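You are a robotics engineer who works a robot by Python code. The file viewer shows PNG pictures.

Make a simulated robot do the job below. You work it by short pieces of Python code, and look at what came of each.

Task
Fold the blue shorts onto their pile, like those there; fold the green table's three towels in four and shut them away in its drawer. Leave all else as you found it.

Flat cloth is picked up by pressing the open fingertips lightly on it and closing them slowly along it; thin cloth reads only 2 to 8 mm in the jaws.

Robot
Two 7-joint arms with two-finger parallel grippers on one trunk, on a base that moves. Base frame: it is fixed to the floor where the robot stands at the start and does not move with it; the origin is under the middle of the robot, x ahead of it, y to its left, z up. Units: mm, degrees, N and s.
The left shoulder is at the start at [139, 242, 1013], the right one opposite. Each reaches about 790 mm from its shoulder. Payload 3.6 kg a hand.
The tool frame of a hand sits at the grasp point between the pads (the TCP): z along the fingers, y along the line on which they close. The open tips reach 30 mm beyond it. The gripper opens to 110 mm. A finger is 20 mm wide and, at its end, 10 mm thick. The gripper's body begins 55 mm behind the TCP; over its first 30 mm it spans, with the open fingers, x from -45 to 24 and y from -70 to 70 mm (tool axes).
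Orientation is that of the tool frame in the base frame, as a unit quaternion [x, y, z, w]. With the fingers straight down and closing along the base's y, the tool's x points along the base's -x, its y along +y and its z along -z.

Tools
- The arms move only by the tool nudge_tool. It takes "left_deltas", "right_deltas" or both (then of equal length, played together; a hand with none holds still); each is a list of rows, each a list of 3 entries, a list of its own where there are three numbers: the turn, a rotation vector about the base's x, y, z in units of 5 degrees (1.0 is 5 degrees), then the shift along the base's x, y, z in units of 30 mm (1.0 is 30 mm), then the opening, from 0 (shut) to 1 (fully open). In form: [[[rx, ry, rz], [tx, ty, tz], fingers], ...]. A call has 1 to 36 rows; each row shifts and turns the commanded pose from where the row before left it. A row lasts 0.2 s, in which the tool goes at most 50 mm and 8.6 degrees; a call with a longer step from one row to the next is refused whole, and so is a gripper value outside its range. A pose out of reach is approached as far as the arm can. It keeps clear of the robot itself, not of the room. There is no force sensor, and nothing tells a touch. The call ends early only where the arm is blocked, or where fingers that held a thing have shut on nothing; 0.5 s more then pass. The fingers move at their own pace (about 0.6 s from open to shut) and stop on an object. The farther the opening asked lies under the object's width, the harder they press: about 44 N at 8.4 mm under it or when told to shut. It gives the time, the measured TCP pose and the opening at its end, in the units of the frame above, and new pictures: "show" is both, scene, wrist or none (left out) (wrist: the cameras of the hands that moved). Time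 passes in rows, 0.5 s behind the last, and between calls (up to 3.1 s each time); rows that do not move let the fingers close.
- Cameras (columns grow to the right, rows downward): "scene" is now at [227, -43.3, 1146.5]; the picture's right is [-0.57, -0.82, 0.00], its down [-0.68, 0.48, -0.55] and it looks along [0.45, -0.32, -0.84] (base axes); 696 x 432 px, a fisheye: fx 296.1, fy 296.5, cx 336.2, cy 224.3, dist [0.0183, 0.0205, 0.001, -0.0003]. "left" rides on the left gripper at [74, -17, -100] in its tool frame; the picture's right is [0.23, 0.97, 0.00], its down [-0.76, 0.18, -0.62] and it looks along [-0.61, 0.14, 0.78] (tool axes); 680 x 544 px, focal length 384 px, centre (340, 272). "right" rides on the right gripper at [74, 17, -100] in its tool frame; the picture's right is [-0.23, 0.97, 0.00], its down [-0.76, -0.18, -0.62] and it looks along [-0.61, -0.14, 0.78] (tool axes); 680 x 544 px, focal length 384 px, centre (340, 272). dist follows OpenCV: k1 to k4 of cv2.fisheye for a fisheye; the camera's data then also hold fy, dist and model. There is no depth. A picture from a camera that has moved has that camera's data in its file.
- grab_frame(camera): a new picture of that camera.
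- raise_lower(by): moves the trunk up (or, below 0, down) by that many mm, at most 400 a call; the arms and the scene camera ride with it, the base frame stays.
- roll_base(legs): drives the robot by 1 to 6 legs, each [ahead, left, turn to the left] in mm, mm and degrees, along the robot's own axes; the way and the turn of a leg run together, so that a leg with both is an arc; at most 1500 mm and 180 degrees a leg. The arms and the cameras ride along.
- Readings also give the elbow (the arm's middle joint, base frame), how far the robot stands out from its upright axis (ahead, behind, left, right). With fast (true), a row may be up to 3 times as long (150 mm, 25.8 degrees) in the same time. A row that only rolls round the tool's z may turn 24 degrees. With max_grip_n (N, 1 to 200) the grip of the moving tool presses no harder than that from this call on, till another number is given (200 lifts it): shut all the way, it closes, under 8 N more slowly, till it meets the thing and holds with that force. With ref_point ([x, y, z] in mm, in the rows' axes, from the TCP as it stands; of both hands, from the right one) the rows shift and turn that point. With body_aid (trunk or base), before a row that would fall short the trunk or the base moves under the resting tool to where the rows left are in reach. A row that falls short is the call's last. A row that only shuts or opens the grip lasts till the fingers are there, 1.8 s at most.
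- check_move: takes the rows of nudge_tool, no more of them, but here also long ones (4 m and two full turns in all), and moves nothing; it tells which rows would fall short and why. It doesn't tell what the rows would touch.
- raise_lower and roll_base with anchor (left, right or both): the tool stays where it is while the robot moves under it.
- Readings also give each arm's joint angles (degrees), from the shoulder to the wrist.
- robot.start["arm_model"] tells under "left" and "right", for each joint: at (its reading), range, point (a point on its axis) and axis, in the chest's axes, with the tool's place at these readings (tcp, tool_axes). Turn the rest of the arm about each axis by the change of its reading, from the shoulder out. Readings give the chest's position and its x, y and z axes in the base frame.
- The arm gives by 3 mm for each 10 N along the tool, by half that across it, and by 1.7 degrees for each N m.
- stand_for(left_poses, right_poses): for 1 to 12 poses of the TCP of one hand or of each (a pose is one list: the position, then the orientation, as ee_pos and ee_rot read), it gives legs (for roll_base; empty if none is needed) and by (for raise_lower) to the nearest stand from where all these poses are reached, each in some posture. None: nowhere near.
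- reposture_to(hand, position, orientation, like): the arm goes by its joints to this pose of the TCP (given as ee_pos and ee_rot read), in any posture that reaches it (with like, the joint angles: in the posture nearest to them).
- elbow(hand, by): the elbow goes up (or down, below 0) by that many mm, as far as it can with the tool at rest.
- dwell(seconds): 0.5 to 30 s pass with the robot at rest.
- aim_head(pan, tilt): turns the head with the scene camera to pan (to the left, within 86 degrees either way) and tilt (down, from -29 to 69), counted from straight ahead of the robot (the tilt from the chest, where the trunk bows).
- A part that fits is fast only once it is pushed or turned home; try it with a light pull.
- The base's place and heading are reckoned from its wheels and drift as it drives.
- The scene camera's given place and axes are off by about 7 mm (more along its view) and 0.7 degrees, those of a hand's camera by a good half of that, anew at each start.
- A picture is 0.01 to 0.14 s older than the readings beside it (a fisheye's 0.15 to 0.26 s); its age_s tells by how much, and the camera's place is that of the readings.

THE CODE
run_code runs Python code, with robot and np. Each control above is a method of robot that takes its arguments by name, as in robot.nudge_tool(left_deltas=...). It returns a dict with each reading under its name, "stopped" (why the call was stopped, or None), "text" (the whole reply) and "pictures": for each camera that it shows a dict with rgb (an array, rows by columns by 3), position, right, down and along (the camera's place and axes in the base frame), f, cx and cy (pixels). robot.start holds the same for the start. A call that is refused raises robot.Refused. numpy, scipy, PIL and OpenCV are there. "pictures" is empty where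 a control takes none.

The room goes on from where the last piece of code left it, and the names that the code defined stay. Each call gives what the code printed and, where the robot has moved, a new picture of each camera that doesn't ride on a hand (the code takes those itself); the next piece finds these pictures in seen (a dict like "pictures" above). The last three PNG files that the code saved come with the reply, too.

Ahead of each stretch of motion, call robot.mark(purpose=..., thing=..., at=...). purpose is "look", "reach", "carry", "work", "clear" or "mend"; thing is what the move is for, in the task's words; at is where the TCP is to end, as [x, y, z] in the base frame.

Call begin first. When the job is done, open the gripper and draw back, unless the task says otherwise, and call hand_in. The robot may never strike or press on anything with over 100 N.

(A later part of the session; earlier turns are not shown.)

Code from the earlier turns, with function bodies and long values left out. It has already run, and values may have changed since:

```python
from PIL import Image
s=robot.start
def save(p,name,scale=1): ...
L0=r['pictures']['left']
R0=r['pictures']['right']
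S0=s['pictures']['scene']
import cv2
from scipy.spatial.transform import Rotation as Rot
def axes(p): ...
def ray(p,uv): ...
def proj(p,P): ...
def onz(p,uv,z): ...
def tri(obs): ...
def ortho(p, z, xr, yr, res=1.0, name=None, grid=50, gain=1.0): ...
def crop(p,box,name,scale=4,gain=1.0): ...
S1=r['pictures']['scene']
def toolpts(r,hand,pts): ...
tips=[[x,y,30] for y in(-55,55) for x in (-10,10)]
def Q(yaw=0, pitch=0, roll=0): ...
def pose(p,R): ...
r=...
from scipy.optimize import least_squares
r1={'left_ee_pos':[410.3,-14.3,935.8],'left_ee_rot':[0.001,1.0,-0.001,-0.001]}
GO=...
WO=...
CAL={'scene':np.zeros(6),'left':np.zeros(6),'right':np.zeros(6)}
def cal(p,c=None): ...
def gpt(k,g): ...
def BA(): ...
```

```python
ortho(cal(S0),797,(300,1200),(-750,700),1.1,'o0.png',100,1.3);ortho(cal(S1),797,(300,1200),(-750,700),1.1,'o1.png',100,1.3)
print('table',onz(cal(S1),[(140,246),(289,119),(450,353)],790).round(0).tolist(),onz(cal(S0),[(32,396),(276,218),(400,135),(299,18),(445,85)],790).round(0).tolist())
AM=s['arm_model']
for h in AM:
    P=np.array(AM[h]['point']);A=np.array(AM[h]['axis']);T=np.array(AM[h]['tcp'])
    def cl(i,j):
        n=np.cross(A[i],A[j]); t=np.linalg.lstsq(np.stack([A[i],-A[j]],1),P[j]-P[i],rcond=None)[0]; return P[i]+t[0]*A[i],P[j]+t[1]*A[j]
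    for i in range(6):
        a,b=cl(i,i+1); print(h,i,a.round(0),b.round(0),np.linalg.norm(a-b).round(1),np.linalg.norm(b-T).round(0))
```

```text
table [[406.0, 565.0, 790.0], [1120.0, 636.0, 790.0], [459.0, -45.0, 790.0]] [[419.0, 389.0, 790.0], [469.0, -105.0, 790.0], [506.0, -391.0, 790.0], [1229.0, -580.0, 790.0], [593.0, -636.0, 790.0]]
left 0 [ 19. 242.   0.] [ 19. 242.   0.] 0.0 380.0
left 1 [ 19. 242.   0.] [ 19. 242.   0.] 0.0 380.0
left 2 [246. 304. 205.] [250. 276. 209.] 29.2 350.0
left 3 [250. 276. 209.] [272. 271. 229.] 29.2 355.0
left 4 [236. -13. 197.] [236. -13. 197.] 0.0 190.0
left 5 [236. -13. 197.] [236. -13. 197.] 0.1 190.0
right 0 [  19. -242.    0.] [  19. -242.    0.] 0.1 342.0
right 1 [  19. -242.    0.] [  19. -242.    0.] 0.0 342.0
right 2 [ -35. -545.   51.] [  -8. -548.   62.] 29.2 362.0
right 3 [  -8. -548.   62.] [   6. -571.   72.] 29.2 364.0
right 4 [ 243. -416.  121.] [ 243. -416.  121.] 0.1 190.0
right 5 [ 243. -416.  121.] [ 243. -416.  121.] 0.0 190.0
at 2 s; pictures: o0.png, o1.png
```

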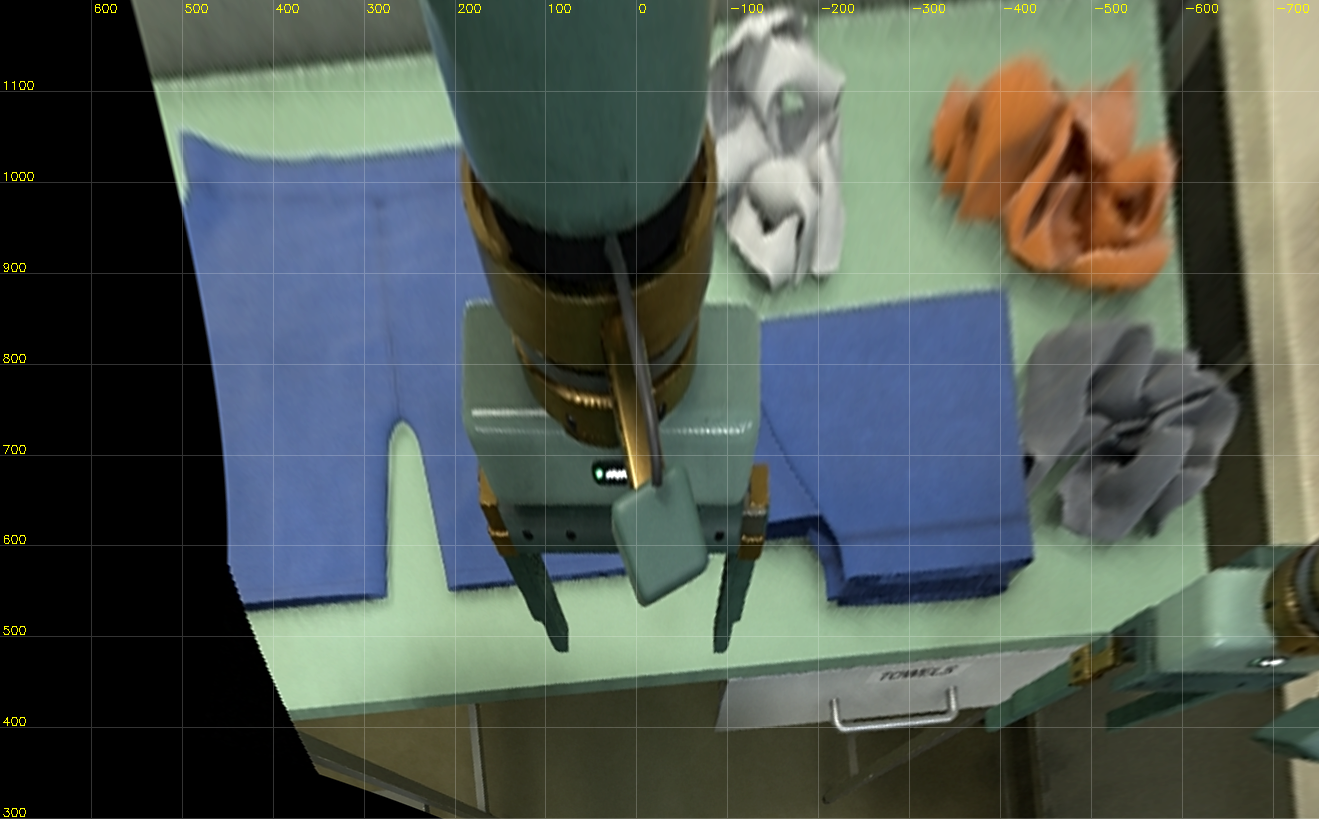

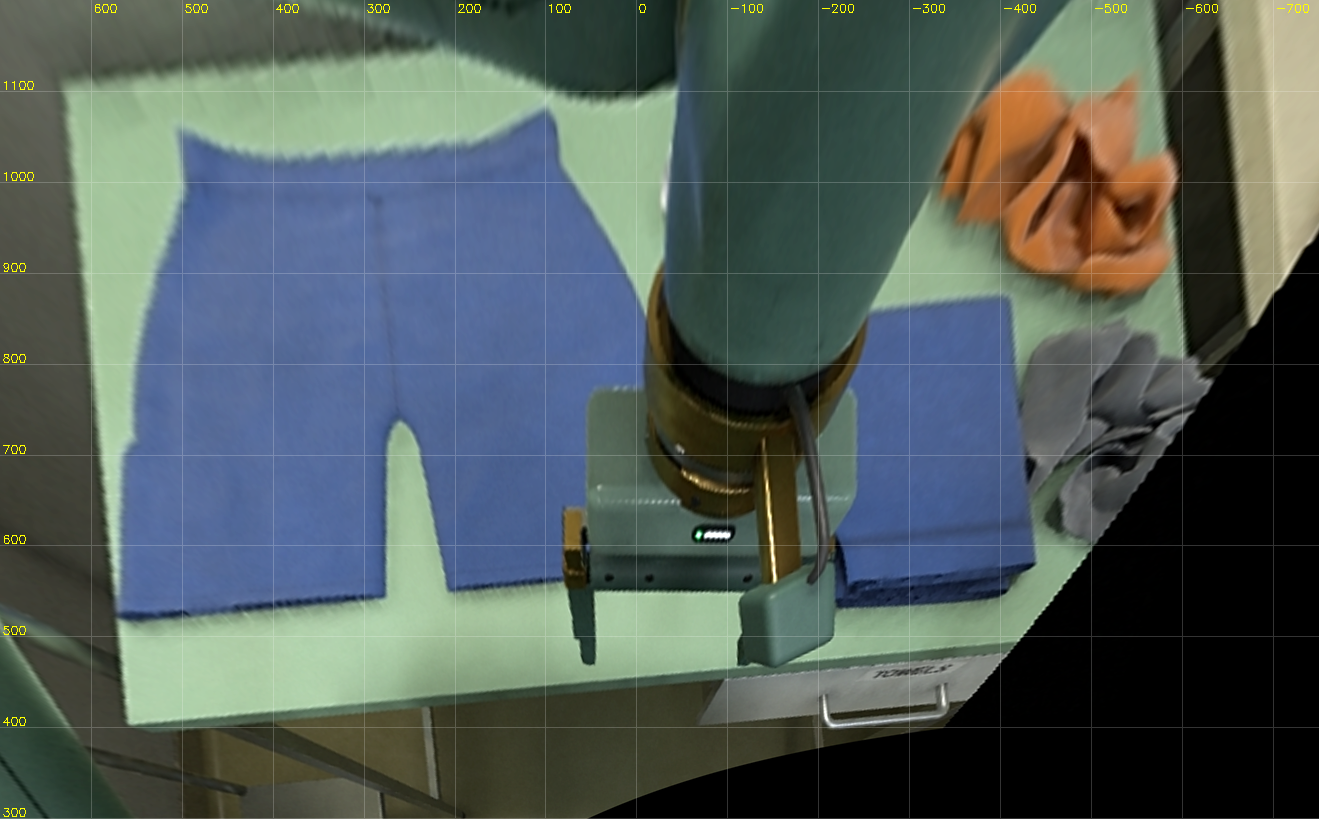

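```python
LOG=[]
def st(r):
    global ST
    if 'left_ee_pos' in r: ST=r; LOG.append(r)
    for n,p in r.get('pictures',{}).items(): p['cam']=n
    if r.get('stopped'): print('STOPPED:',r['stopped'])
    return r
def brief(r=None):
    r=r or ST
    for k in ('left_ee_pos','left_finger_gap','left_joint angles','right_ee_pos','right_finger_gap','right_joint angles','robot x, y, heading','chest position','stands out'): print(k,r[k],end='; ')
    print('t',r['time_s'])
def pic(c): 
    p=robot.grab_frame(camera=c)['pictures'][c]; p['cam']=c; return p
robot.mark(purpose='reach',thing='blue shorts',at=[410,-14,1056])
r=st(robot.raise_lower(by=120)); print(r['text']); S2=pic('scene'); L2=pic('left'); R2=pic('right'); r2=r
robot.mark(purpose='look',thing='room left of the green table',at=r['left_ee_pos'])
r=st(robot.aim_head(pan=70,tilt=50)); S3=r['pictures']['scene']; crop(S3,(0,0,696,432),'s.png',2,1.6); save(L2,'l.png'); save(R2,'r.png')
```

```text
time_s: 3.8
left_ee_pos: [410.8, -13.8, 1054.5]
left_ee_rot: [0.002, 1.0, -0.004, -0.001]
left_finger_gap: 110.1
left_joint angles: [127.6, 11.1, -97.9, 102.0, -95.2, 98.8, -123.0]
left_elbow: [370.0, 274.0, 1270.0]
right_ee_pos: [392.6, -416.0, 980.7]
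right_ee_rot: [0.003, 1.0, -0.001, 0.0]
right_finger_gap: 110.1
right_joint angles: [1.9, 122.1, -4.0, 120.2, 133.2, -74.2, 47.3]
right_elbow: [144.9, -506.9, 1292.0]
trunk travel left (down, up): [-253.0, 510.0]
robot x, y, heading: [-1.8, 0.2, -0.0]
stands out: [470.0, 270.0, 330.0, 580.0]
chest position: [71.4, -0.2, 1138.6]
chest axes: [[0.9808, 0.0001, -0.1952], [-0.0001, 1.0, 0.0002], [0.1952, -0.0002, 0.9808]]
head pan, tilt: [25.0, 40.0]
at 5 s; pictures: scene, s.png, l.png, r.png
```

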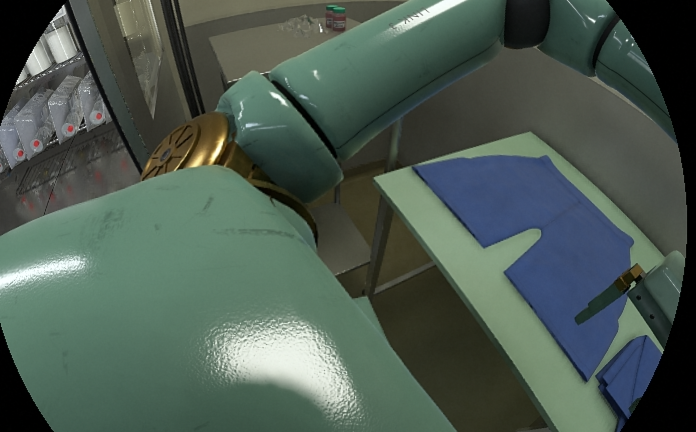

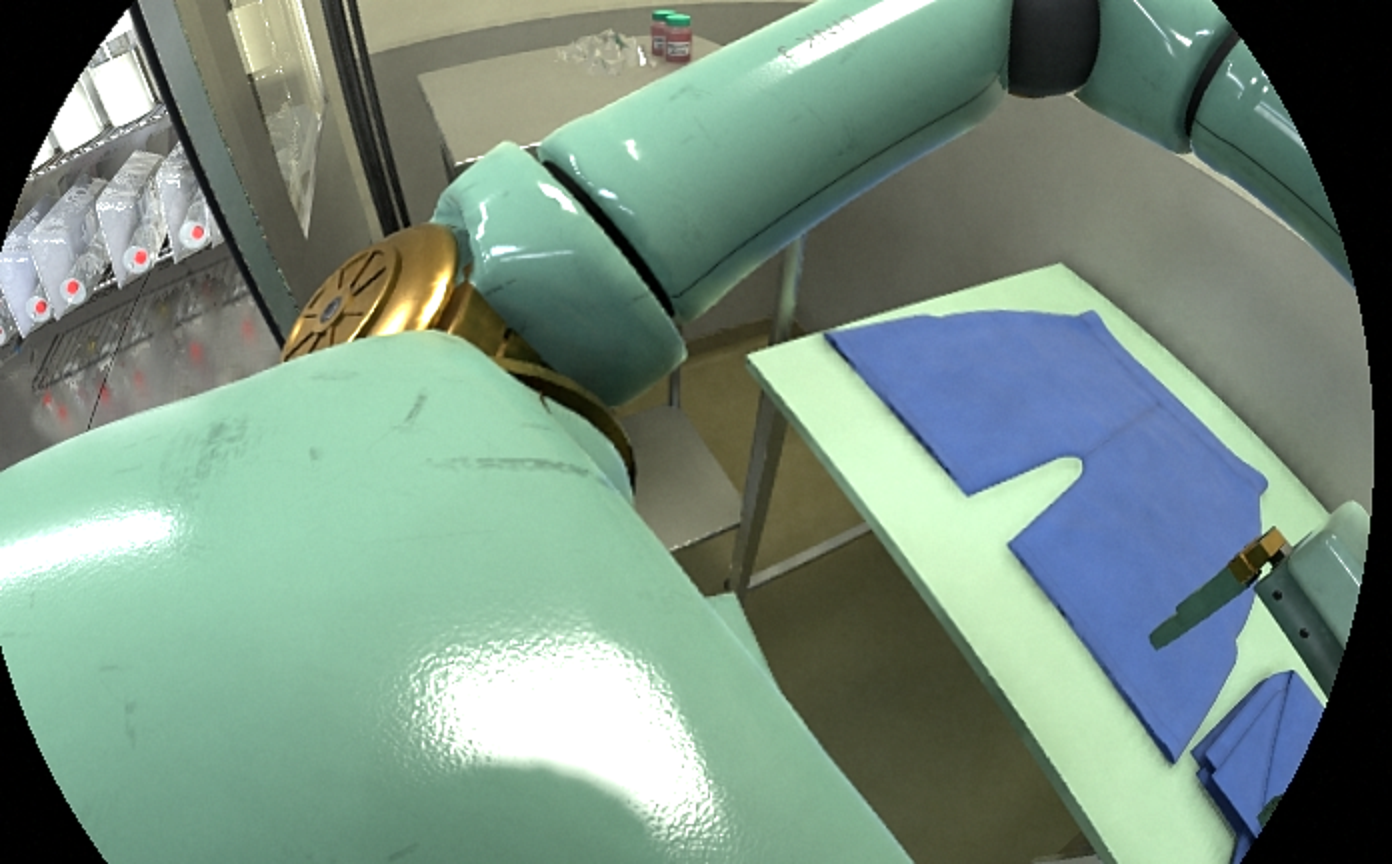

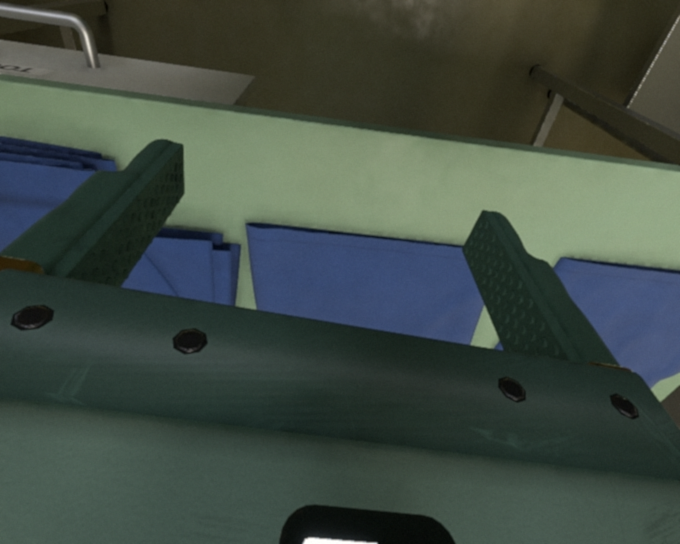

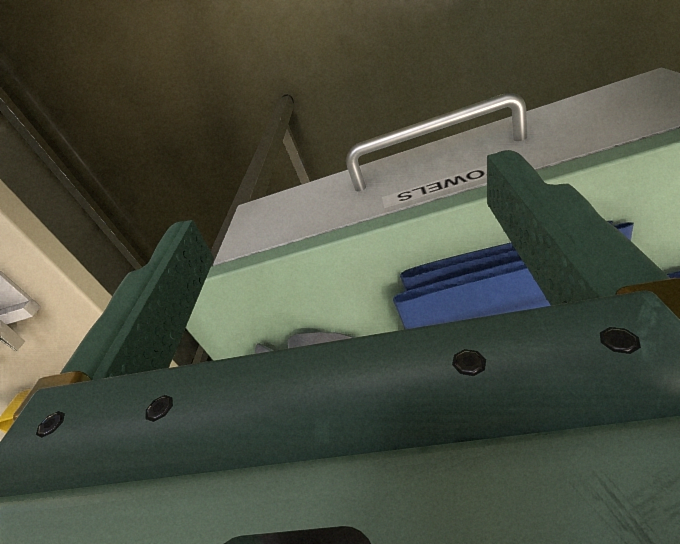

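```python
WO['hemL']+=[(S3,(484,247.5)),(L2,(561,258))]
WO['hemR']+=[(S3,(504.5,272.5))]
WO['hemRo']=[(S3,(586.5,381)),(L2,(246,224)),(L0,(217,299))]
WO['dr']+=[(L2,(254,76)),(R2,(663,68))]
WO['hl']+=[(L2,(95,66)),(R2,(520,139))]
WO['hr']+=[(R2,(360,189))]
WO['footL']+=[(L2,(533,69))]
WO['footR']+=[(R2,(287,97))]
WO['cr']+=[(S3,(539,230))]
WO['tFL']=[(S1,(140,246)),(S3,(374,178))]
WO['tBL']=[(S1,(289,119)),(S3,(530,132))]
WO['hemLo']=[(S1,(176,212)),(S3,(412,166))]
WO['shelf']=[(S1,(148,297)),(S3,(338,203))]
WO['wL']=[(S1,(312.5,129)),(S3,(547,155.5))]
WO['wR']=[(S1,(435,150.5)),(S3,(633,240))]
BA()
for z in (150,250,350): print(z,'base',onz(cal(S3),[(367,297),(352,299),(386,338)],z).round(0).tolist(),'shelf',onz(cal(S3),[(338,203),(370,247),(370,262),(337,274)],z).round(0).tolist(),onz(cal(L2),[(628,105),(679,17)],z).round(0).tolist())
print('steel top',onz(cal(S3),[(209,38),(227,81)],900).round(0).tolist())
save(S2,'s.png',2)
ortho(cal(S3),797,(300,1200),(-400,700),1.0,'o1.png',100,1.3)
ortho(cal(R2),790,(300,800),(-800,0),1.0,'o0.png',100,1.3)
```

```text
cost 22.50104835168839 max 2.658996212474676
[[ -0.84   5.71 -12.79  -0.46   0.28  -0.2 ]
 [  2.29   4.49   5.34  -0.11  -0.12  -0.05]
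 [  2.09   1.82   3.94   0.22   0.04   0.2 ]
 [  9.42  29.65  21.56  45.9   25.18 -62.15]
 [  0.32  -0.17   0.59  -6.22  -0.08  -0.36]]
hemL [541.7 273.5 799.1] [3.6 3.9 4.8]
dr [ 465.5 -106.4  656.6] [2.3 1.5 4.8]
hl [ 480.2 -260.1  711.7] [2.2 1.8 3.9]
hr [ 494.3 -420.2  711. ] [3.2 2.5 4.8]
footL [438.4 516.8   4.3] [3.5 5.  7.9]
footR [ 538.5 -593.5    3.8] [4.6 4.2 7.8]
hemR [544.4 200.1 804. ] [ 9.8  5.8 11.1]
cr [750.  263.3 783.8] [19.7  9.5 14.6]
pile [ 553.  -402.6  825. ] [19.9 24.5 21. ]
pile2 [ 833.3 -381.   822. ] [41.6 26.  23.8]
hemRo [578.5 -80.  798.7] [6.  2.  7.1]
tFL [400.  545.2 804.2] [ 7.  16.  13.5]
tBL [1073.7  604.6  809. ] [53.2 33.6 25.2]
hemLo [518.2 558.5 802.4] [12.  18.7 15.2]
shelf [433.4 883.6 364.5] [14.8 48.3 48.8]
wL [991.6 462.7 824.1] [46.2 24.2 23.1]
wR [1024.9   89.5  820. ] [69.9  5.  33.6]
150 base [[436.0, 526.0, 150.0], [373.0, 540.0, 150.0], [436.0, 331.0, 150.0]] shelf [[508.0, 1077.0, 150.0], [552.0, 759.0, 150.0], [518.0, 683.0, 150.0], [356.0, 676.0, 150.0]] [[446.0, 716.0, 150.0], [264.0, 701.0, 150.0]]
250 base [[409.0, 486.0, 250.0], [351.0, 498.0, 250.0], [408.0, 307.0, 250.0]] shelf [[474.0, 988.0, 250.0], [514.0, 698.0, 250.0], [483.0, 629.0, 250.0], [335.0, 622.0, 250.0]] [[436.0, 642.0, 250.0], [272.0, 629.0, 250.0]]
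350 base [[381.0, 445.0, 350.0], [329.0, 456.0, 350.0], [381.0, 284.0, 350.0]] shelf [[441.0, 899.0, 350.0], [477.0, 637.0, 350.0], [449.0, 574.0, 350.0], [315.0, 568.0, 350.0]] [[426.0, 568.0, 350.0], [280.0, 556.0, 350.0]]
steel top [[27.0, 1858.0, 900.0], [98.0, 1094.0, 900.0]]
at 5 s; pictures: s.png, o1.png, o0.png
```

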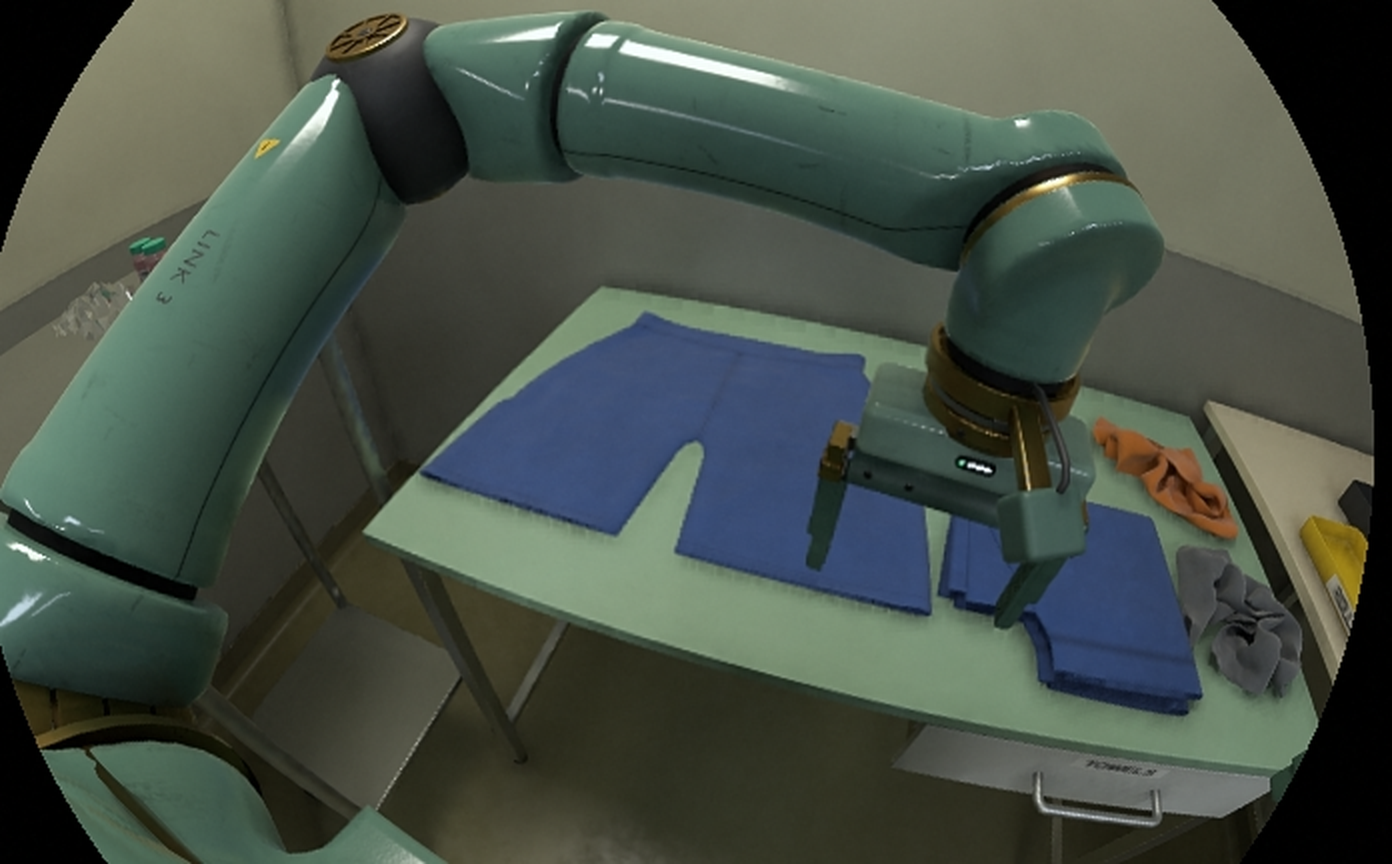

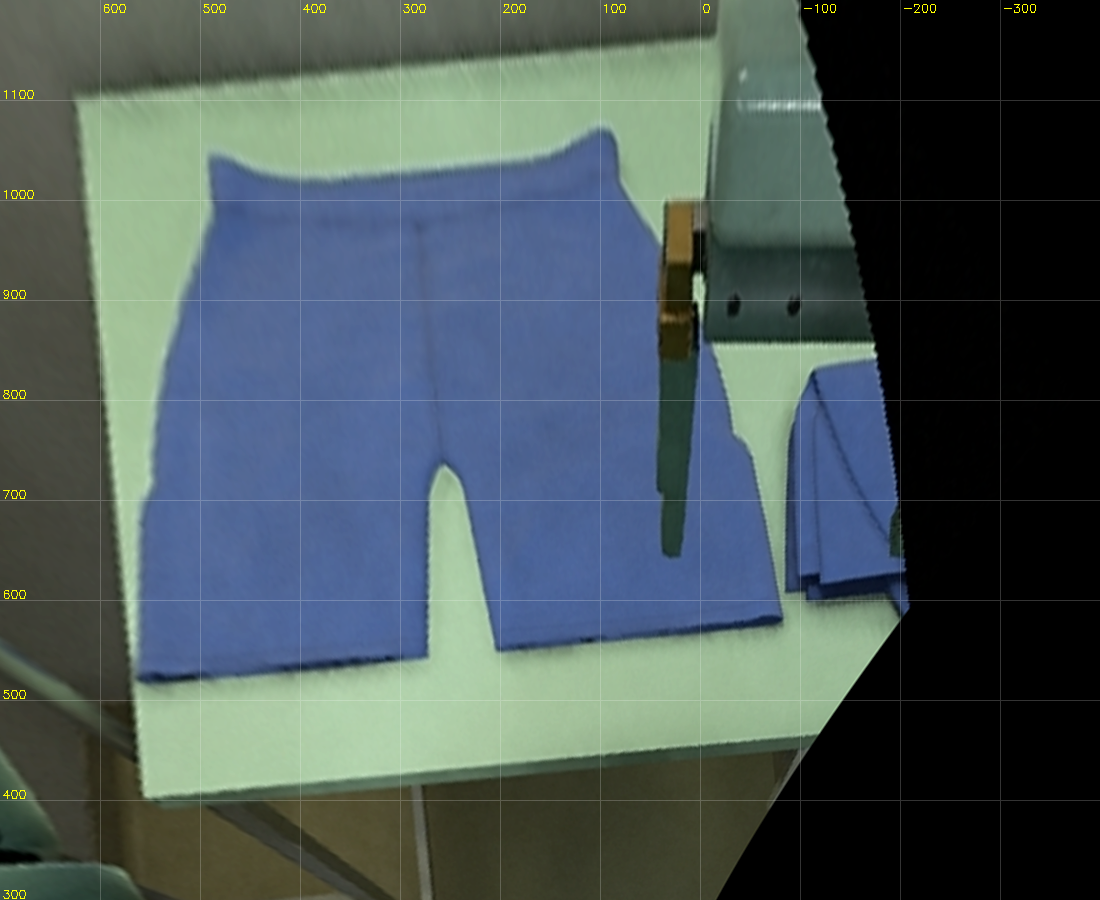

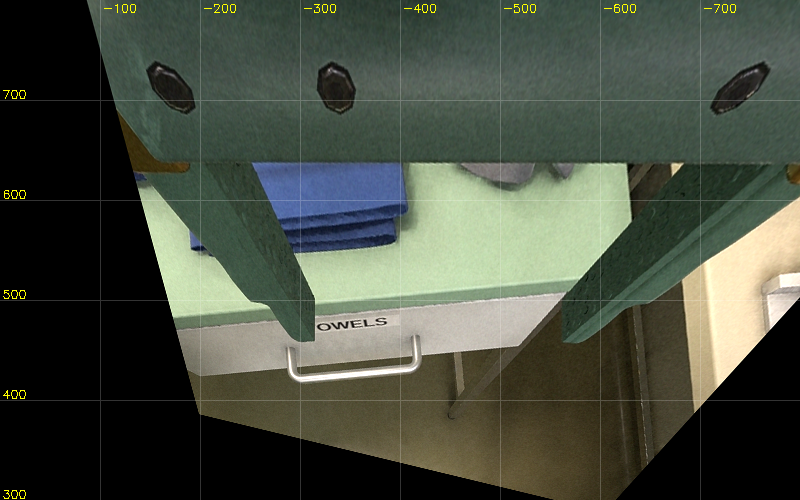

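```python
WO['hemL']+=[(S2,(308.5,266.5))];WO['hemR']+=[(S2,(338,275))];WO['hemRo']+=[(S2,(465.5,306.5))];WO['cr']+=[(S2,(348,220.5))]
WO['tFL']+=[(S2,(181.5,266))];WO['tBL']+=[(S2,(301.5,143.5))];WO['hemLo']+=[(S2,(210.5,236))];WO['wL']+=[(S2,(323,156))];WO['wR']+=[(S2,(431.5,177.5))]
WO['pile']+=[(S2,(601,348.5))];WO['pile2']+=[(S2,(576,258.5))];WO['shelf']+=[(S2,(171,302.5))];WO['dr']+=[(S2,(445.5,382))];WO['footL']+=[(S2,(260,380))]
BA()
print('chestcorner',tri([(cal(S2),(184,403)),(cal(S3),(367,297))]))
ZT=793
E=np.r_[onz(cal(S1),[(140,246),(300,312),(450,353)],ZT),onz(cal(S0),[(32,396),(276,218),(400,135)],ZT),onz(cal(S2),[(181.5,266)],ZT)]
print(E.round(0)); print(np.polyfit(E[:,1],E[:,0],1))
def fk(h,q):
    m=AM[h]; R=np.eye(3); t=np.zeros(3); ax=[];pt=[]
    for i in range(7):
        a=MA[h][i]; p=MP[h][i]; ax.append(R@a); pt.append(R@p+t)
        Ri=cv2.Rodrigues(a*np.radians(q[i]-m['at'][i]))[0]
        t=t+R@(p-Ri@p); R=R@Ri
    return R@np.array(m['tcp'])+t, R@MT[h], np.array(ax), np.array(pt)
MA={h:np.array(AM[h]['axis'])/np.linalg.norm(AM[h]['axis'],axis=1)[:,None] for h in AM}; MP={h:np.array(AM[h]['point']) for h in AM}
MT={h:Rot.from_matrix(np.array(AM[h]['tool_axes']).T).as_matrix() for h in AM}
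RNG=np.array(AM['left']['range'])
def chest(bx,by,hd,z):
    bow=max(0,(1301-z)*0.0695); R=Rot.from_euler('z',hd,degrees=True)
    return np.array([bx,by,0])+R.apply([366*np.sin(np.radians(bow)),0,z]),(R*Rot.from_euler('y',bow,degrees=True)).as_matrix()
def chest_now(): return np.array(ST['chest position']),np.array(ST['chest axes']).T
def ik(h,C,p,R,q0,it=60,cen=0.0):
    pc=C[1].T@(np.array(p)-C[0]); Rc=C[1].T@R.as_matrix(); q=np.array(q0,float)
    for k in range(it):
        t,Rt,ax,pt=fk(h,q); e=np.r_[pc-t,200*cv2.Rodrigues(Rc@Rt.T)[0].ravel()]
        if np.linalg.norm(e)<0.5 and k>3: break
        J=np.r_[np.cross(ax,t-pt).T,200*ax.T]
        Ji=J.T@np.linalg.inv(J@J.T+100*np.eye(6))
        n=(q-RNG.mean(1))/(RNG[:,1]-RNG[:,0])*2
        dq=np.degrees(Ji@e)+(np.eye(7)-np.linalg.pinv(J)@J)@(-8*n**7)
        q=np.clip(q+dq*min(1,15/np.abs(dq).max()),RNG[:,0]+1,RNG[:,1]-1)
    return q,np.linalg.norm(e)
def caps(h,C,q):
    t,Rt,ax,pt=fk(h,q); W=lambda x:C[0]+C[1]@x
    return [(W(pt[1]),W(pt[3]),52),(W(pt[3]),W(pt[5]),48),(W(pt[5]),W(t+Rt@[0,0,-90]),48),(W(t+Rt@[-8,-45,-72]),W(t+Rt@[-8,45,-72]),36),(W(t+Rt@[74,0,-105]),W(t+Rt@[80,0,-110]),32),(W(t+Rt@[0,0,-50]),W(t+Rt@[0,0,15]),18)]
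def segd(a,b):
    u=np.linspace(0,1,12)[:,None]; A=a[0]+u*(a[1]-a[0]);B=b[0]+u*(b[1]-b[0])
    return np.linalg.norm(A[:,None]-B[None],axis=2).min()-a[2]-b[2]
def clear(C,ql,qr):
    cl,cr=caps('left',C,ql),caps('right',C,qr); W=lambda x:C[0]+C[1]@np.array(x,float)
    body=[(W([20,-70,0]),W([20,70,0]),90),(W([10,0,0]),W([0,0,-330]),100),(W([0,0,170]),W([0,0,200]),105)]
    return round(min(segd(a,b) for a in cl for b in cr)),round(min(segd(a,b) for a in cl[1:]+cr[1:] for b in body))
C=chest_now()
for h in AM:
    t,Rt,_,_=fk(h,ST[h+'_joint angles']); print(C[0]+C[1]@t,ST[h+'_ee_pos'])
```

```text
cost 26.067624759900887 max 2.6511652348048074
[[ -0.73   5.17 -13.15  -0.52   0.27  -0.2 ]
 [  2.25   4.73   5.09  -0.1   -0.1   -0.04]
 [  2.09   2.07   3.69   0.23   0.04   0.2 ]
 [  9.42  29.34  21.53  45.9   25.18 -62.48]
 [  0.18  -0.26   0.84  -6.29   0.09  -0.37]]
hemL [541.  272.5 800.6] [3.4 3.7 4.6]
dr [ 465.4 -106.2  656.9] [2.2 1.5 4.7]
hl [ 479.9 -260.   712.2] [2.1 1.8 3.8]
hr [ 493.9 -420.   711.6] [3.1 2.5 4.7]
footL [437.9 518.5   3.2] [3.4 4.9 8.1]
footR [ 538.2 -593.3    3.6] [4.6 4.2 7.8]
hemR [545.1 200.3 804. ] [ 8.9  5.1 10.3]
cr [746.5 261.8 786.3] [16.   7.5 12.5]
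pile [ 551.2 -401.3  826.5] [12.5 15.1 13.9]
pile2 [ 817.5 -371.6  830.3] [24.5 15.4 15.4]
hemRo [578.2 -80.  799.4] [5.9 1.9 7.1]
tFL [399.9 544.2 805.1] [ 6.5 14.6 12.9]
tBL [1073.6  603.   808.8] [46.4 29.5 23.2]
hemLo [514.6 551.6 806.9] [11.1 17.4 14.7]
shelf [436.  894.6 355.5] [14.2 46.7 48.4]
wL [984.8 459.  826.7] [38.9 20.5 20.5]
wR [1025.8   88.8  819.3] [50.5  4.4 25.5]
chestcorner (array([ 169. ,  132.4, 1123.1]), [0.5, 0.5])
[[ 405.  561.  793.]
 [ 435.  184.  793.]
 [ 457.  -45.  793.]
 [ 418.  386.  793.]
 [ 467. -104.  793.]
 [ 503. -387.  793.]
 [ 407.  557.  793.]]
[ -0.09930322 457.94111927]
[ 408.94839933  -13.6799844  1055.92727538] [409.8, -14.0, 1055.6]
[ 391.57680733 -415.66928066  981.63174723] [392.0, -416.0, 981.3]
at 5 s; pictures: none, as the robot has not moved
```

```python
ZT=797.; TY=5.5; TO=np.array([404,556.,0]); TR=Rot.from_euler('z',TY,degrees=True)
def W(u,v,z=0): return TO+TR.apply([u,v,0])+[0,0,z]
def UV(P): return TR.inv().apply(np.array(P,float)-TO)
def tq(yaw=0,pitch=0,roll=0): return Q(yaw+TY,pitch,roll)
def Ct(u,v,hd,z): b=W(u,v); return chest(b[0],b[1],hd+TY,z)
for n in ('hemL','hemR','hemRo','hemLo','cr','wL','wR'): print(n,np.array([UV(onz(cal(p),uv,ZT+7)[0])[:2] for p,uv in WO[n]]).round(0).tolist())
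print('robot',UV([0,0,0]))
rng=np.random.default_rng(0)
def sols(h,C,p,R,n=8):
    out=[]
    for k in range(n):
        q0=np.array(AM[h]['at'])+(rng.normal(0,25,7) if k else 0)
        q,e=ik(h,C,p,R,np.clip(q0,RNG[:,0]+2,RNG[:,1]-2),50)
        if e<2: out.append(q)
    return out
def test(C,pl,Rl,pr,Rr):
    a=sols('left',C,pl,Rl);b=sols('right',C,pr,Rr)
    if not a or not b: return (len(a),len(b))
    best=max(((min(clear(C,x,y)),i,j) for i,x in enumerate(a) for j,y in enumerate(b)))
    return clear(C,a[best[1]],b[best[2]]),a[best[1]].round().tolist(),b[best[2]].round().tolist()
for z in (1020,1100):
  for hd in (20,35):
    for vb in (-620,-700,-780):
        print('start',z,hd,vb,test(Ct(-235,vb,hd,z),W(160,-610,ZT+30),tq(0,0),W(560,-510,ZT+30),tq(0,35)))
    for vb in (-320,-420,-520):
        print('end',z,hd,vb,test(Ct(-235,vb,hd,z),W(160,-40,ZT+40),tq(0,0),W(560,-150,ZT+40),tq(0,35)))
```

```text
hemL [[104.0, -297.0], [106.0, -297.0], [105.0, -301.0], [107.0, -298.0], [106.0, -298.0], [110.0, -298.0]]
hemR [[105.0, -368.0], [106.0, -367.0], [107.0, -369.0], [109.0, -367.0]]
hemRo [[110.0, -649.0], [109.0, -648.0], [107.0, -648.0], [110.0, -649.0]]
hemLo [[112.0, -11.0], [113.0, -10.0], [112.0, -16.0]]
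cr [[286.0, -339.0], [291.0, -331.0], [288.0, -331.0], [292.0, -332.0]]
wL [[619.0, -129.0], [615.0, -136.0], [608.0, -137.0]]
wR [[609.0, -525.0], [603.0, -525.0], [600.0, -527.0]]
robot [-455.43030254 -514.71860227    0.        ]
start 1020 20 -620 ((39, 56), [129.0, -13.0, -103.0, 99.0, -97.0, 84.0, -118.0], [96.0, 14.0, -67.0, 58.0, 67.0, -96.0, 89.0])
start 1020 20 -700 ((30, 79), [124.0, 3.0, -101.0, 110.0, -106.0, 90.0, -122.0], [101.0, -8.0, -63.0, 24.0, 57.0, -84.0, 77.0])
start 1020 20 -780 (8, 0)
end 1020 20 -320 ((183, 151), [114.0, 38.0, -93.0, 121.0, -121.0, 107.0, -151.0], [99.0, -0.0, -65.0, 38.0, 62.0, -91.0, 83.0])
end 1020 20 -420 (8, 0)
end 1020 20 -520 (0, 0)
start 1020 35 -620 (0, 8)
start 1020 35 -700 ((40, 66), [124.0, -17.0, -100.0, 92.0, -103.0, 90.0, -136.0], [83.0, 23.0, -43.0, 68.0, 58.0, -112.0, 93.0])
start 1020 35 -780 ((60, 106), [118.0, -3.0, -97.0, 100.0, -113.0, 98.0, -144.0], [94.0, 9.0, -52.0, 42.0, 53.0, -99.0, 89.0])
end 1020 35 -320 ((191, 163), [130.0, 11.0, -110.0, 103.0, -98.0, 84.0, -154.0], [80.0, 24.0, -37.0, 72.0, 58.0, -116.0, 92.0])
end 1020 35 -420 ((201, 225), [123.0, 25.0, -104.0, 100.0, -108.0, 95.0, -171.0], [102.0, 13.0, -76.0, 42.0, 72.0, -93.0, 94.0])
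end 1020 35 -520 (0, 0)
start 1100 20 -620 ((-3, 125), [109.0, -13.0, -108.0, 91.0, -110.0, 84.0, -122.0], [85.0, 0.0, -54.0, 29.0, 45.0, -75.0, 70.0])
start 1100 20 -700 (8, 0)
start 1100 20 -780 (8, 0)
end 1100 20 -320 (8, 0)
end 1100 20 -420 (8, 0)
end 1100 20 -520 (0, 0)
start 1100 35 -620 (0, 5)
start 1100 35 -700 ((61, 137), [95.0, -15.0, -97.0, 85.0, -130.0, 102.0, -147.0], [86.0, 21.0, -72.0, 46.0, 62.0, -82.0, 89.0])
start 1100 35 -780 (8, 0)
end 1100 35 -320 ((188, 205), [119.0, 6.0, -121.0, 94.0, -94.0, 71.0, -154.0], [77.0, 21.0, -48.0, 54.0, 50.0, -92.0, 84.0])
end 1100 35 -420 (8, 0)
end 1100 35 -520 (0, 0)
at 5 s; pictures: none, as the robot has not moved
```

```python
def leg_to(x,y,hd):
    bx,by,bh=ST['robot x, y, heading']; d=Rot.from_euler('z',-bh,degrees=True).apply([x-bx,y-by,0])[:2]; th=np.radians(hd-bh)
    if abs(th)>1e-3:
        V=np.array([[np.sin(th),-(1-np.cos(th))],[1-np.cos(th),np.sin(th)]])/th; d=np.linalg.solve(V,d)
    return [float(d[0]),float(d[1]),float(hd-bh)]
def drive(u,v,hd,**k):
    b=W(u,v); l=leg_to(b[0],b[1],hd+TY); r=st(robot.roll_base(legs=[l],**k)); print('leg',np.round(l,1),'want',b[:2].round(1),hd+TY,'got',r['robot x, y, heading']); return r
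robot.mark(purpose='reach',thing='blue shorts',at=[622,-36,830])
st(robot.aim_head(pan=-5,tilt=45))
r=drive(-235,-625,23); brief()
S4=pic('scene'); save(S4,'s.png',2)
```

```text
leg [ 205.  -144.7   28.5] want [230.  -88.6] 28.5 got [240.8, -92.3, 28.6]
left_ee_pos [607.5, 93.0, 1056.0]; left_finger_gap 110.1; left_joint angles [127.7, 11.1, -97.9, 101.9, -95.1, 98.8, -123.0]; right_ee_pos [783.7, -268.9, 982.0]; right_finger_gap 110.1; right_joint angles [1.9, 122.1, -4.0, 120.2, 133.2, -74.3, 47.3]; robot x, y, heading [240.8, -92.3, 28.6]; chest position [302.0, -56.8, 1139.1]; stands out [470.0, 320.0, 330.0, 580.0]; t 10.4
at 10 s; pictures: scene, s.png
```

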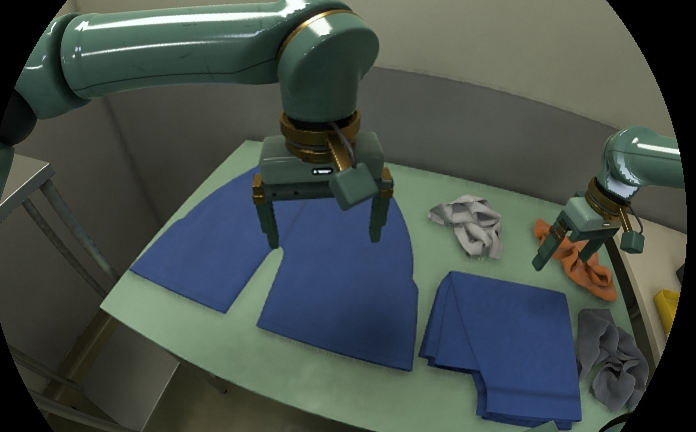

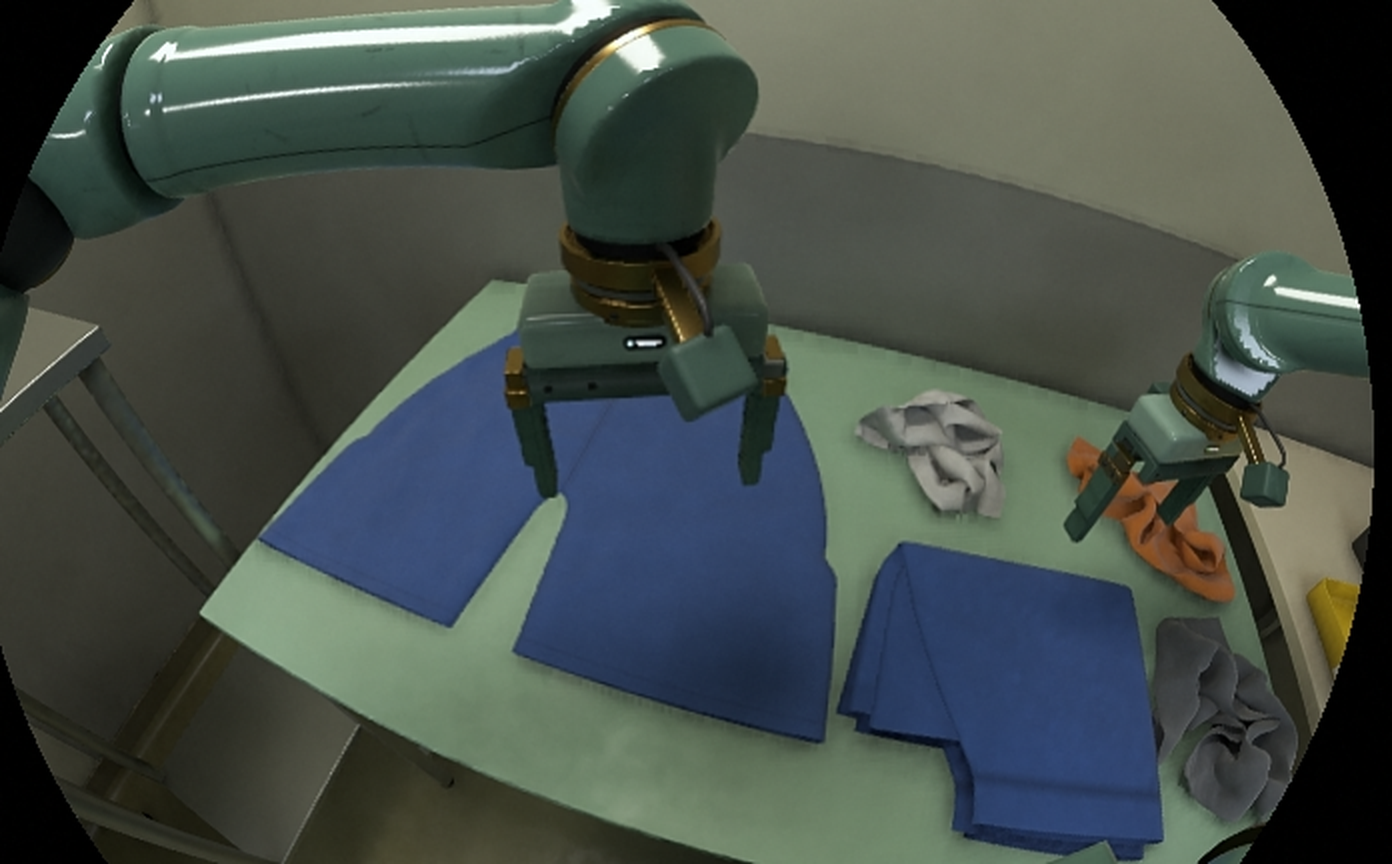

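```python
def top(p,z=None,ur=(-60,780),vr=(-1280,60),res=1.0,name='t.png',grid=50,gain=1.3,marks=()):
    z=ZT if z is None else z; p=cal(p)
    us=np.arange(ur[1],ur[0],-res); vs=np.arange(vr[1],vr[0],-res)
    U,V=np.meshgrid(us,vs,indexing='ij')
    P=TO+TR.apply(np.stack([U.ravel(),V.ravel(),np.full(U.size,z)],1))
    uv=np.nan_to_num(proj(p,P)-0.5,nan=-10).astype(np.float32)
    raw=cv2.remap(np.asarray(p['rgb']).astype(np.uint8),uv[:,0].reshape(U.shape),uv[:,1].reshape(U.shape),cv2.INTER_CUBIC)
    if name:
        im=np.clip(raw.astype(float)*gain,0,255).astype(np.uint8); ov=im.copy()
        gu=range(int(np.ceil(ur[0]/grid))*grid,int(ur[1]),grid); gv=range(int(np.ceil(vr[0]/grid))*grid,int(vr[1]),grid)
        for x in gu: r=int(round((ur[1]-x)/res)); cv2.line(ov,(0,r),(im.shape[1],r),(255,255,255),1)
        for y in gv: c=int(round((vr[1]-y)/res)); cv2.line(ov,(c,0),(c,im.shape[0]),(255,255,255),1)
        im=cv2.addWeighted(ov,0.18,im,0.82,0)
        for x in gu: cv2.putText(im,str(x),(2,int((ur[1]-x)/res)-2),0,0.4,(255,255,0),1)
        for y in gv: cv2.putText(im,str(y),(int((vr[1]-y)/res)+2,12),0,0.4,(255,255,0),1)
        for m in marks: cv2.circle(im,(int(round((vr[1]-m[1])/res)),int(round((ur[1]-m[0])/res))),4,(255,0,0),1)
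        Image.fromarray(im).save(name)
    return raw
top(S4,name='t.png');top(S2,name='t2.png');top(S4,ZT+30,(50,450),(-1050,-600),0.5,'t3.png',gain=1.8);
```

```text
at 10 s; pictures: t.png, t2.png, t3.png
```

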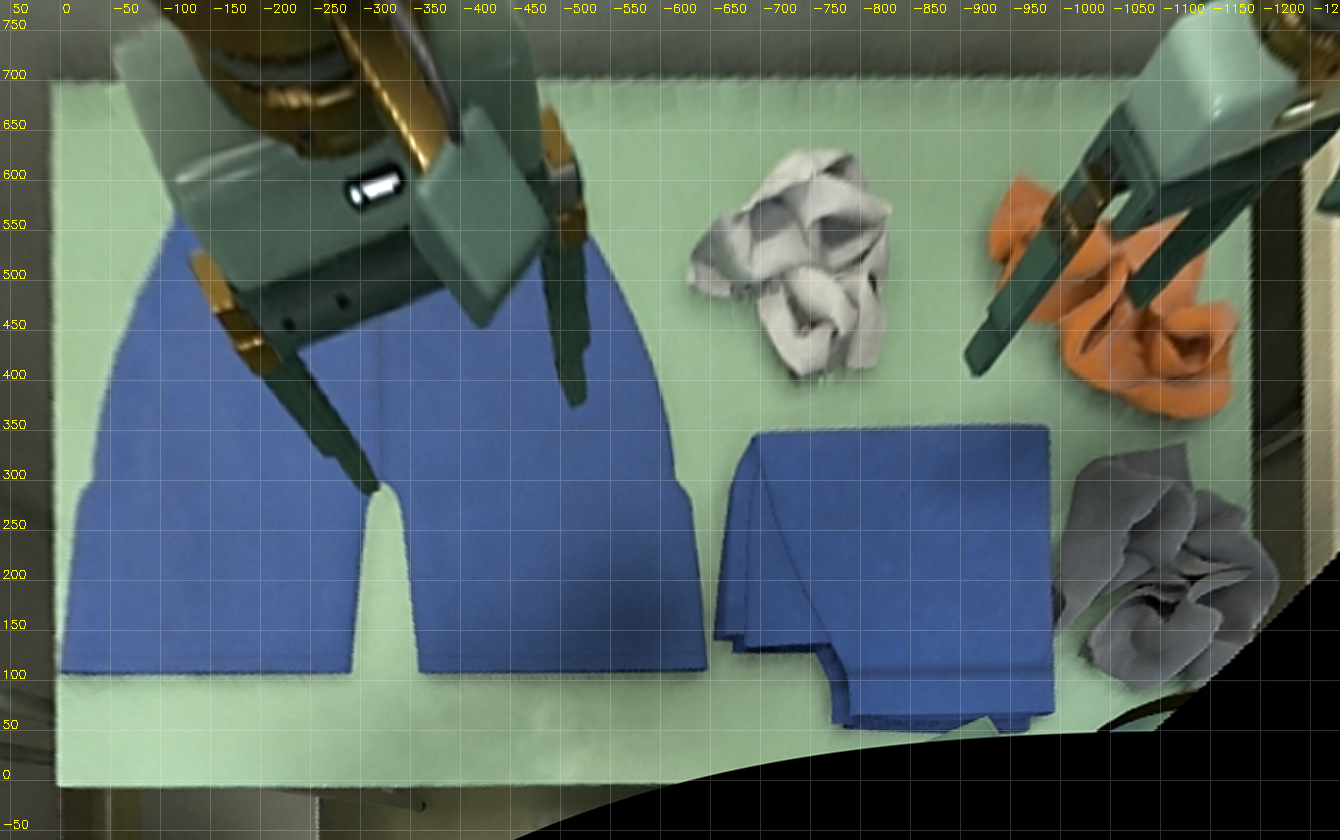

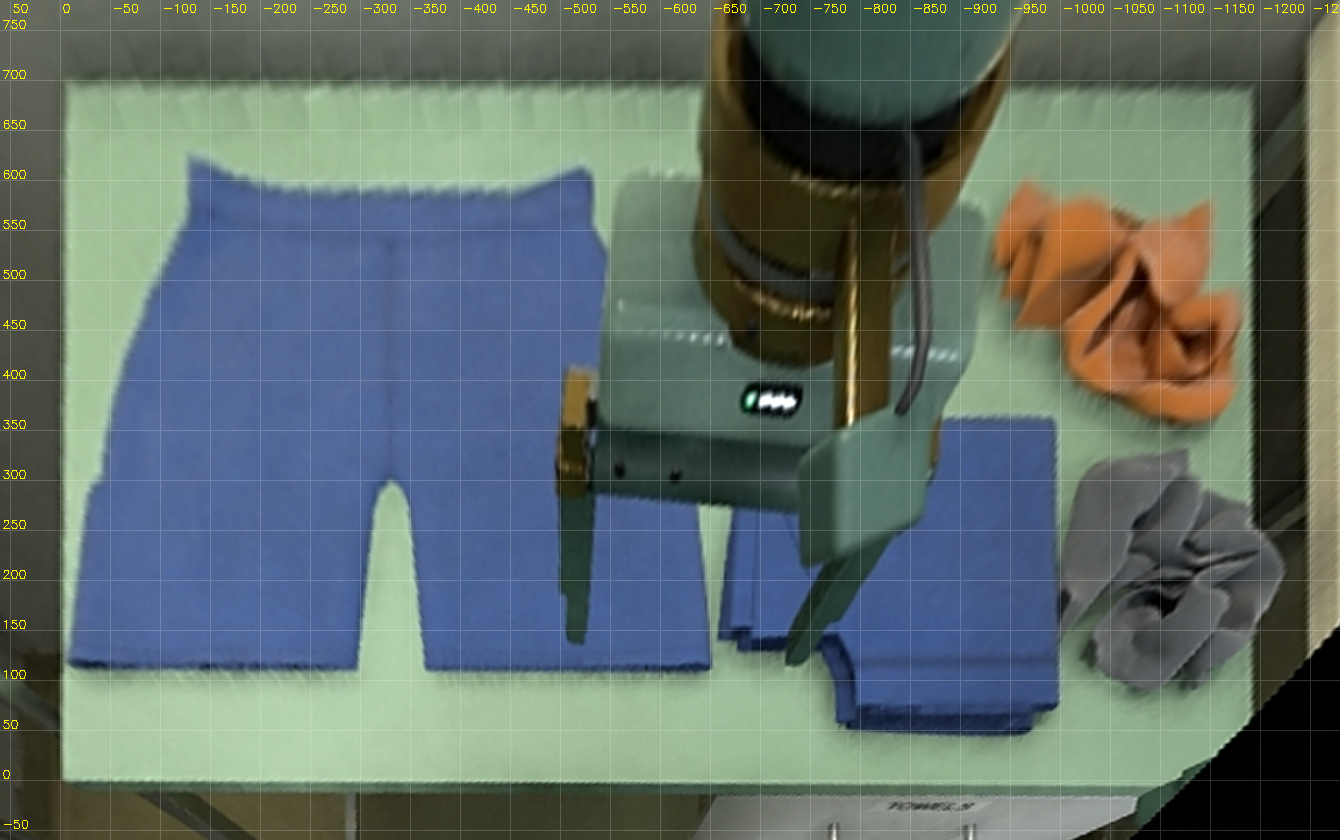

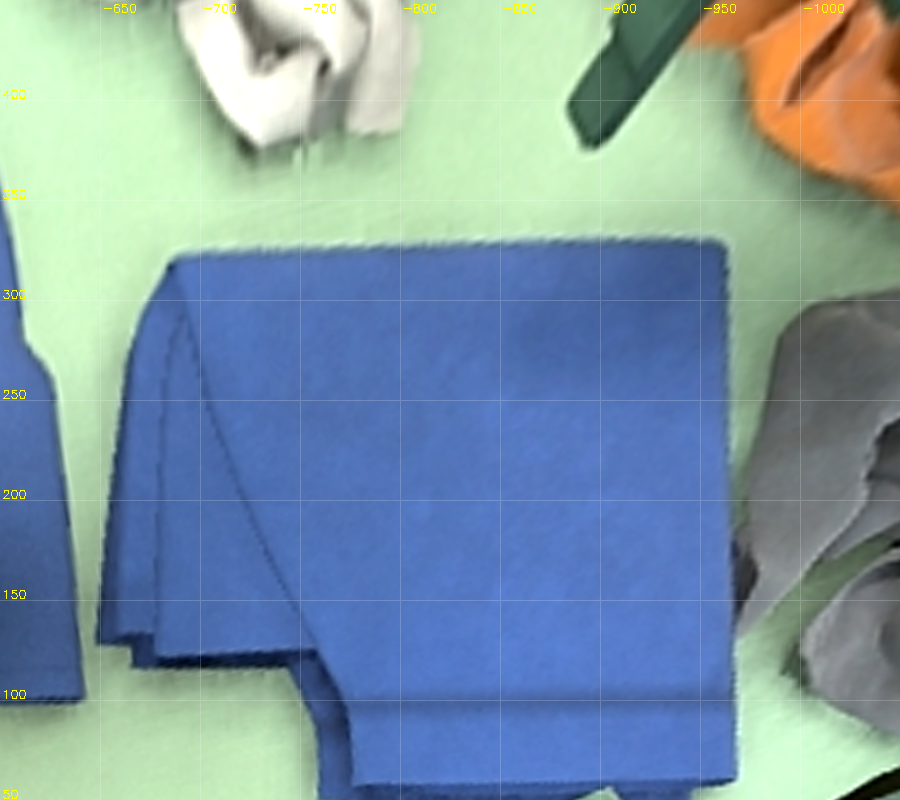

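```python
from scipy.interpolate import PchipInterpolator
from scipy.spatial.transform import Slerp
CMD={}
def meas(h): return np.array(ST[h+'_ee_pos'],float),Rot.from_quat(ST[h+'_ee_rot'])
def sync(*hs):
    for h in hs or ('left','right'):
        p,R=meas(h); CMD[h]=[p,R,CMD[h][2] if h in CMD else 110.]
def plan(left=None,right=None,v=40,a=7.5,g=30):
    wp={h:w for h,w in(('left',left),('right',right)) if w}
    n=max(len(w) for w in wp.values()); t=np.linspace(0,n,n*60+1); D={}
    vs=np.array(v if np.ndim(v) else [v]*n,float); gs=np.array(g if np.ndim(g) else [g]*n,float)
    seg=np.minimum((t[:-1]+1e-6).astype(int),n-1); cost=np.full(len(t)-1,1e-6)
    for h,w in wp.items():
        L=[list(CMD[h])]
        for x in list(w)+[(None,None,None)]*(n-len(w)):
            x=list(x)+[None]*(3-len(x)); L.append([L[-1][i] if x[i] is None else x[i] for i in range(3)])
        fp=PchipInterpolator(np.arange(n+1),np.array([UV(l[0]) for l in L])); fr=Slerp(np.arange(n+1),Rot.concatenate([l[1] for l in L])); G=[l[2] for l in L]
        D[h]=(fp,fr,G); R=fr(t)
        cost=np.maximum.reduce([cost,np.linalg.norm(np.diff(fp(t),axis=0),axis=1)/vs[seg],np.degrees((R[1:]*R[:-1].inv()).magnitude())/a,np.abs(np.diff(np.interp(t,np.arange(n+1),G)))/gs[seg]])
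    c=np.r_[0,np.cumsum(cost)]; N=max(1,int(np.ceil(c[-1]-1e-3))); tt=np.clip(np.interp(np.linspace(0,c[-1],N+1),c,t),0,n)
    out={}
    for h,(fp,fr,G) in D.items():
        out[h]=(TO+TR.apply(fp(tt)),fr(tt),np.interp(tt,np.arange(n+1),G))
    return out
def rows(tr,i0=0,i1=None):
    o={}
    for h,(P,R,G) in tr.items():
        o[h+'_deltas']=[[(np.degrees((R[i+1]*R[i].inv()).as_rotvec())/5).tolist(),((P[i+1]-P[i])/30).tolist(),float(np.clip(G[i+1]/110,0,1))] for i in range(i0,min(i1 or 999,len(P)-1))]
    return o
def chk(left=None,right=None,**k):
    tr=plan(left,right,**k); N=len(next(iter(tr.values()))[0])-1
    if N>36:
        idx=np.linspace(0,N,37).round().astype(int); tr={h:(P[idx],R[idx],G[idx]) for h,(P,R,G) in tr.items()}
    r=robot.check_move(**rows(tr)); print(N,'rows:',r['text']); return r
def rep(hs=('left','right')):
    for h in hs:
        p,R=meas(h); print(h,'uvh',(UV(p)-[0,0,ZT]).round(1),'err',TR.inv().apply(p-CMD[h][0]).round(1),round(np.degrees((R*CMD[h][1].inv()).magnitude()),1),'gap',ST[h+'_finger_gap'],'q',np.round(ST[h+'_joint angles']).astype(int).tolist())
def go(left=None,right=None,v=40,a=7.5,g=30,hold=0,quiet=False,**k):
    tr=plan(left,right,v,a,g)
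    if hold: tr={h:(np.r_[P,[P[-1]]*hold],Rot.concatenate([R]+[R[-1]]*hold),np.r_[G,[G[-1]]*hold]) for h,(P,R,G) in tr.items()}
    N=len(next(iter(tr.values()))[0])-1
    for i in range(0,N,36):
        r=st(robot.nudge_tool(**rows(tr,i,i+36),**k)); j=min(i+36,N)
        for h,(P,R,G) in tr.items(): CMD[h]=[P[j],R[j],G[j]]
        if r['stopped']:
            print(r['text']); rep(tr); sync(*tr); raise RuntimeError('stopped')
    if not quiet: print(N,'rows, chest',ST['chest position']); rep(tr)
    return r
def P(u,v,h): return W(u,v,ZT+h)
def mark(purpose,thing,at): robot.mark(purpose=purpose,thing=thing,at=[float(x) for x in at])
mark('reach','blue shorts',P(150,-612,80))
st(robot.raise_lower(by=-130,anchor='right')); sync(); brief()
wl=[(P(150,-612,80),tq(0,0),45)]; wr=[(P(555,-515,85),tq(0,35),55)]
chk(wl,wr);
```

```text
left_ee_pos [608.4, 93.1, 926.5]; left_finger_gap 110.1; left_joint angles [136.2, 11.6, -92.9, 111.9, -96.0, 99.3, -112.6]; right_ee_pos [784.2, -268.9, 982.0]; right_finger_gap 110.1; right_joint angles [36.7, 134.3, -11.3, 121.2, 158.9, -91.8, 42.7]; robot x, y, heading [240.8, -92.3, 28.6]; chest position [351.4, -30.8, 1011.2]; stands out [500.0, 320.0, 330.0, 540.0]; t 13.1
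11 rows: right hand would fall short: row 10, 11 (row 10: joint 2 at its end (1 is at the shoulder); short by 10.0 mm and 1.0 degrees; another posture of the arm reaches the last pose; with body_aid the robot looks for a place from which the rows are in reach)
at 13 s; pictures: scene
```

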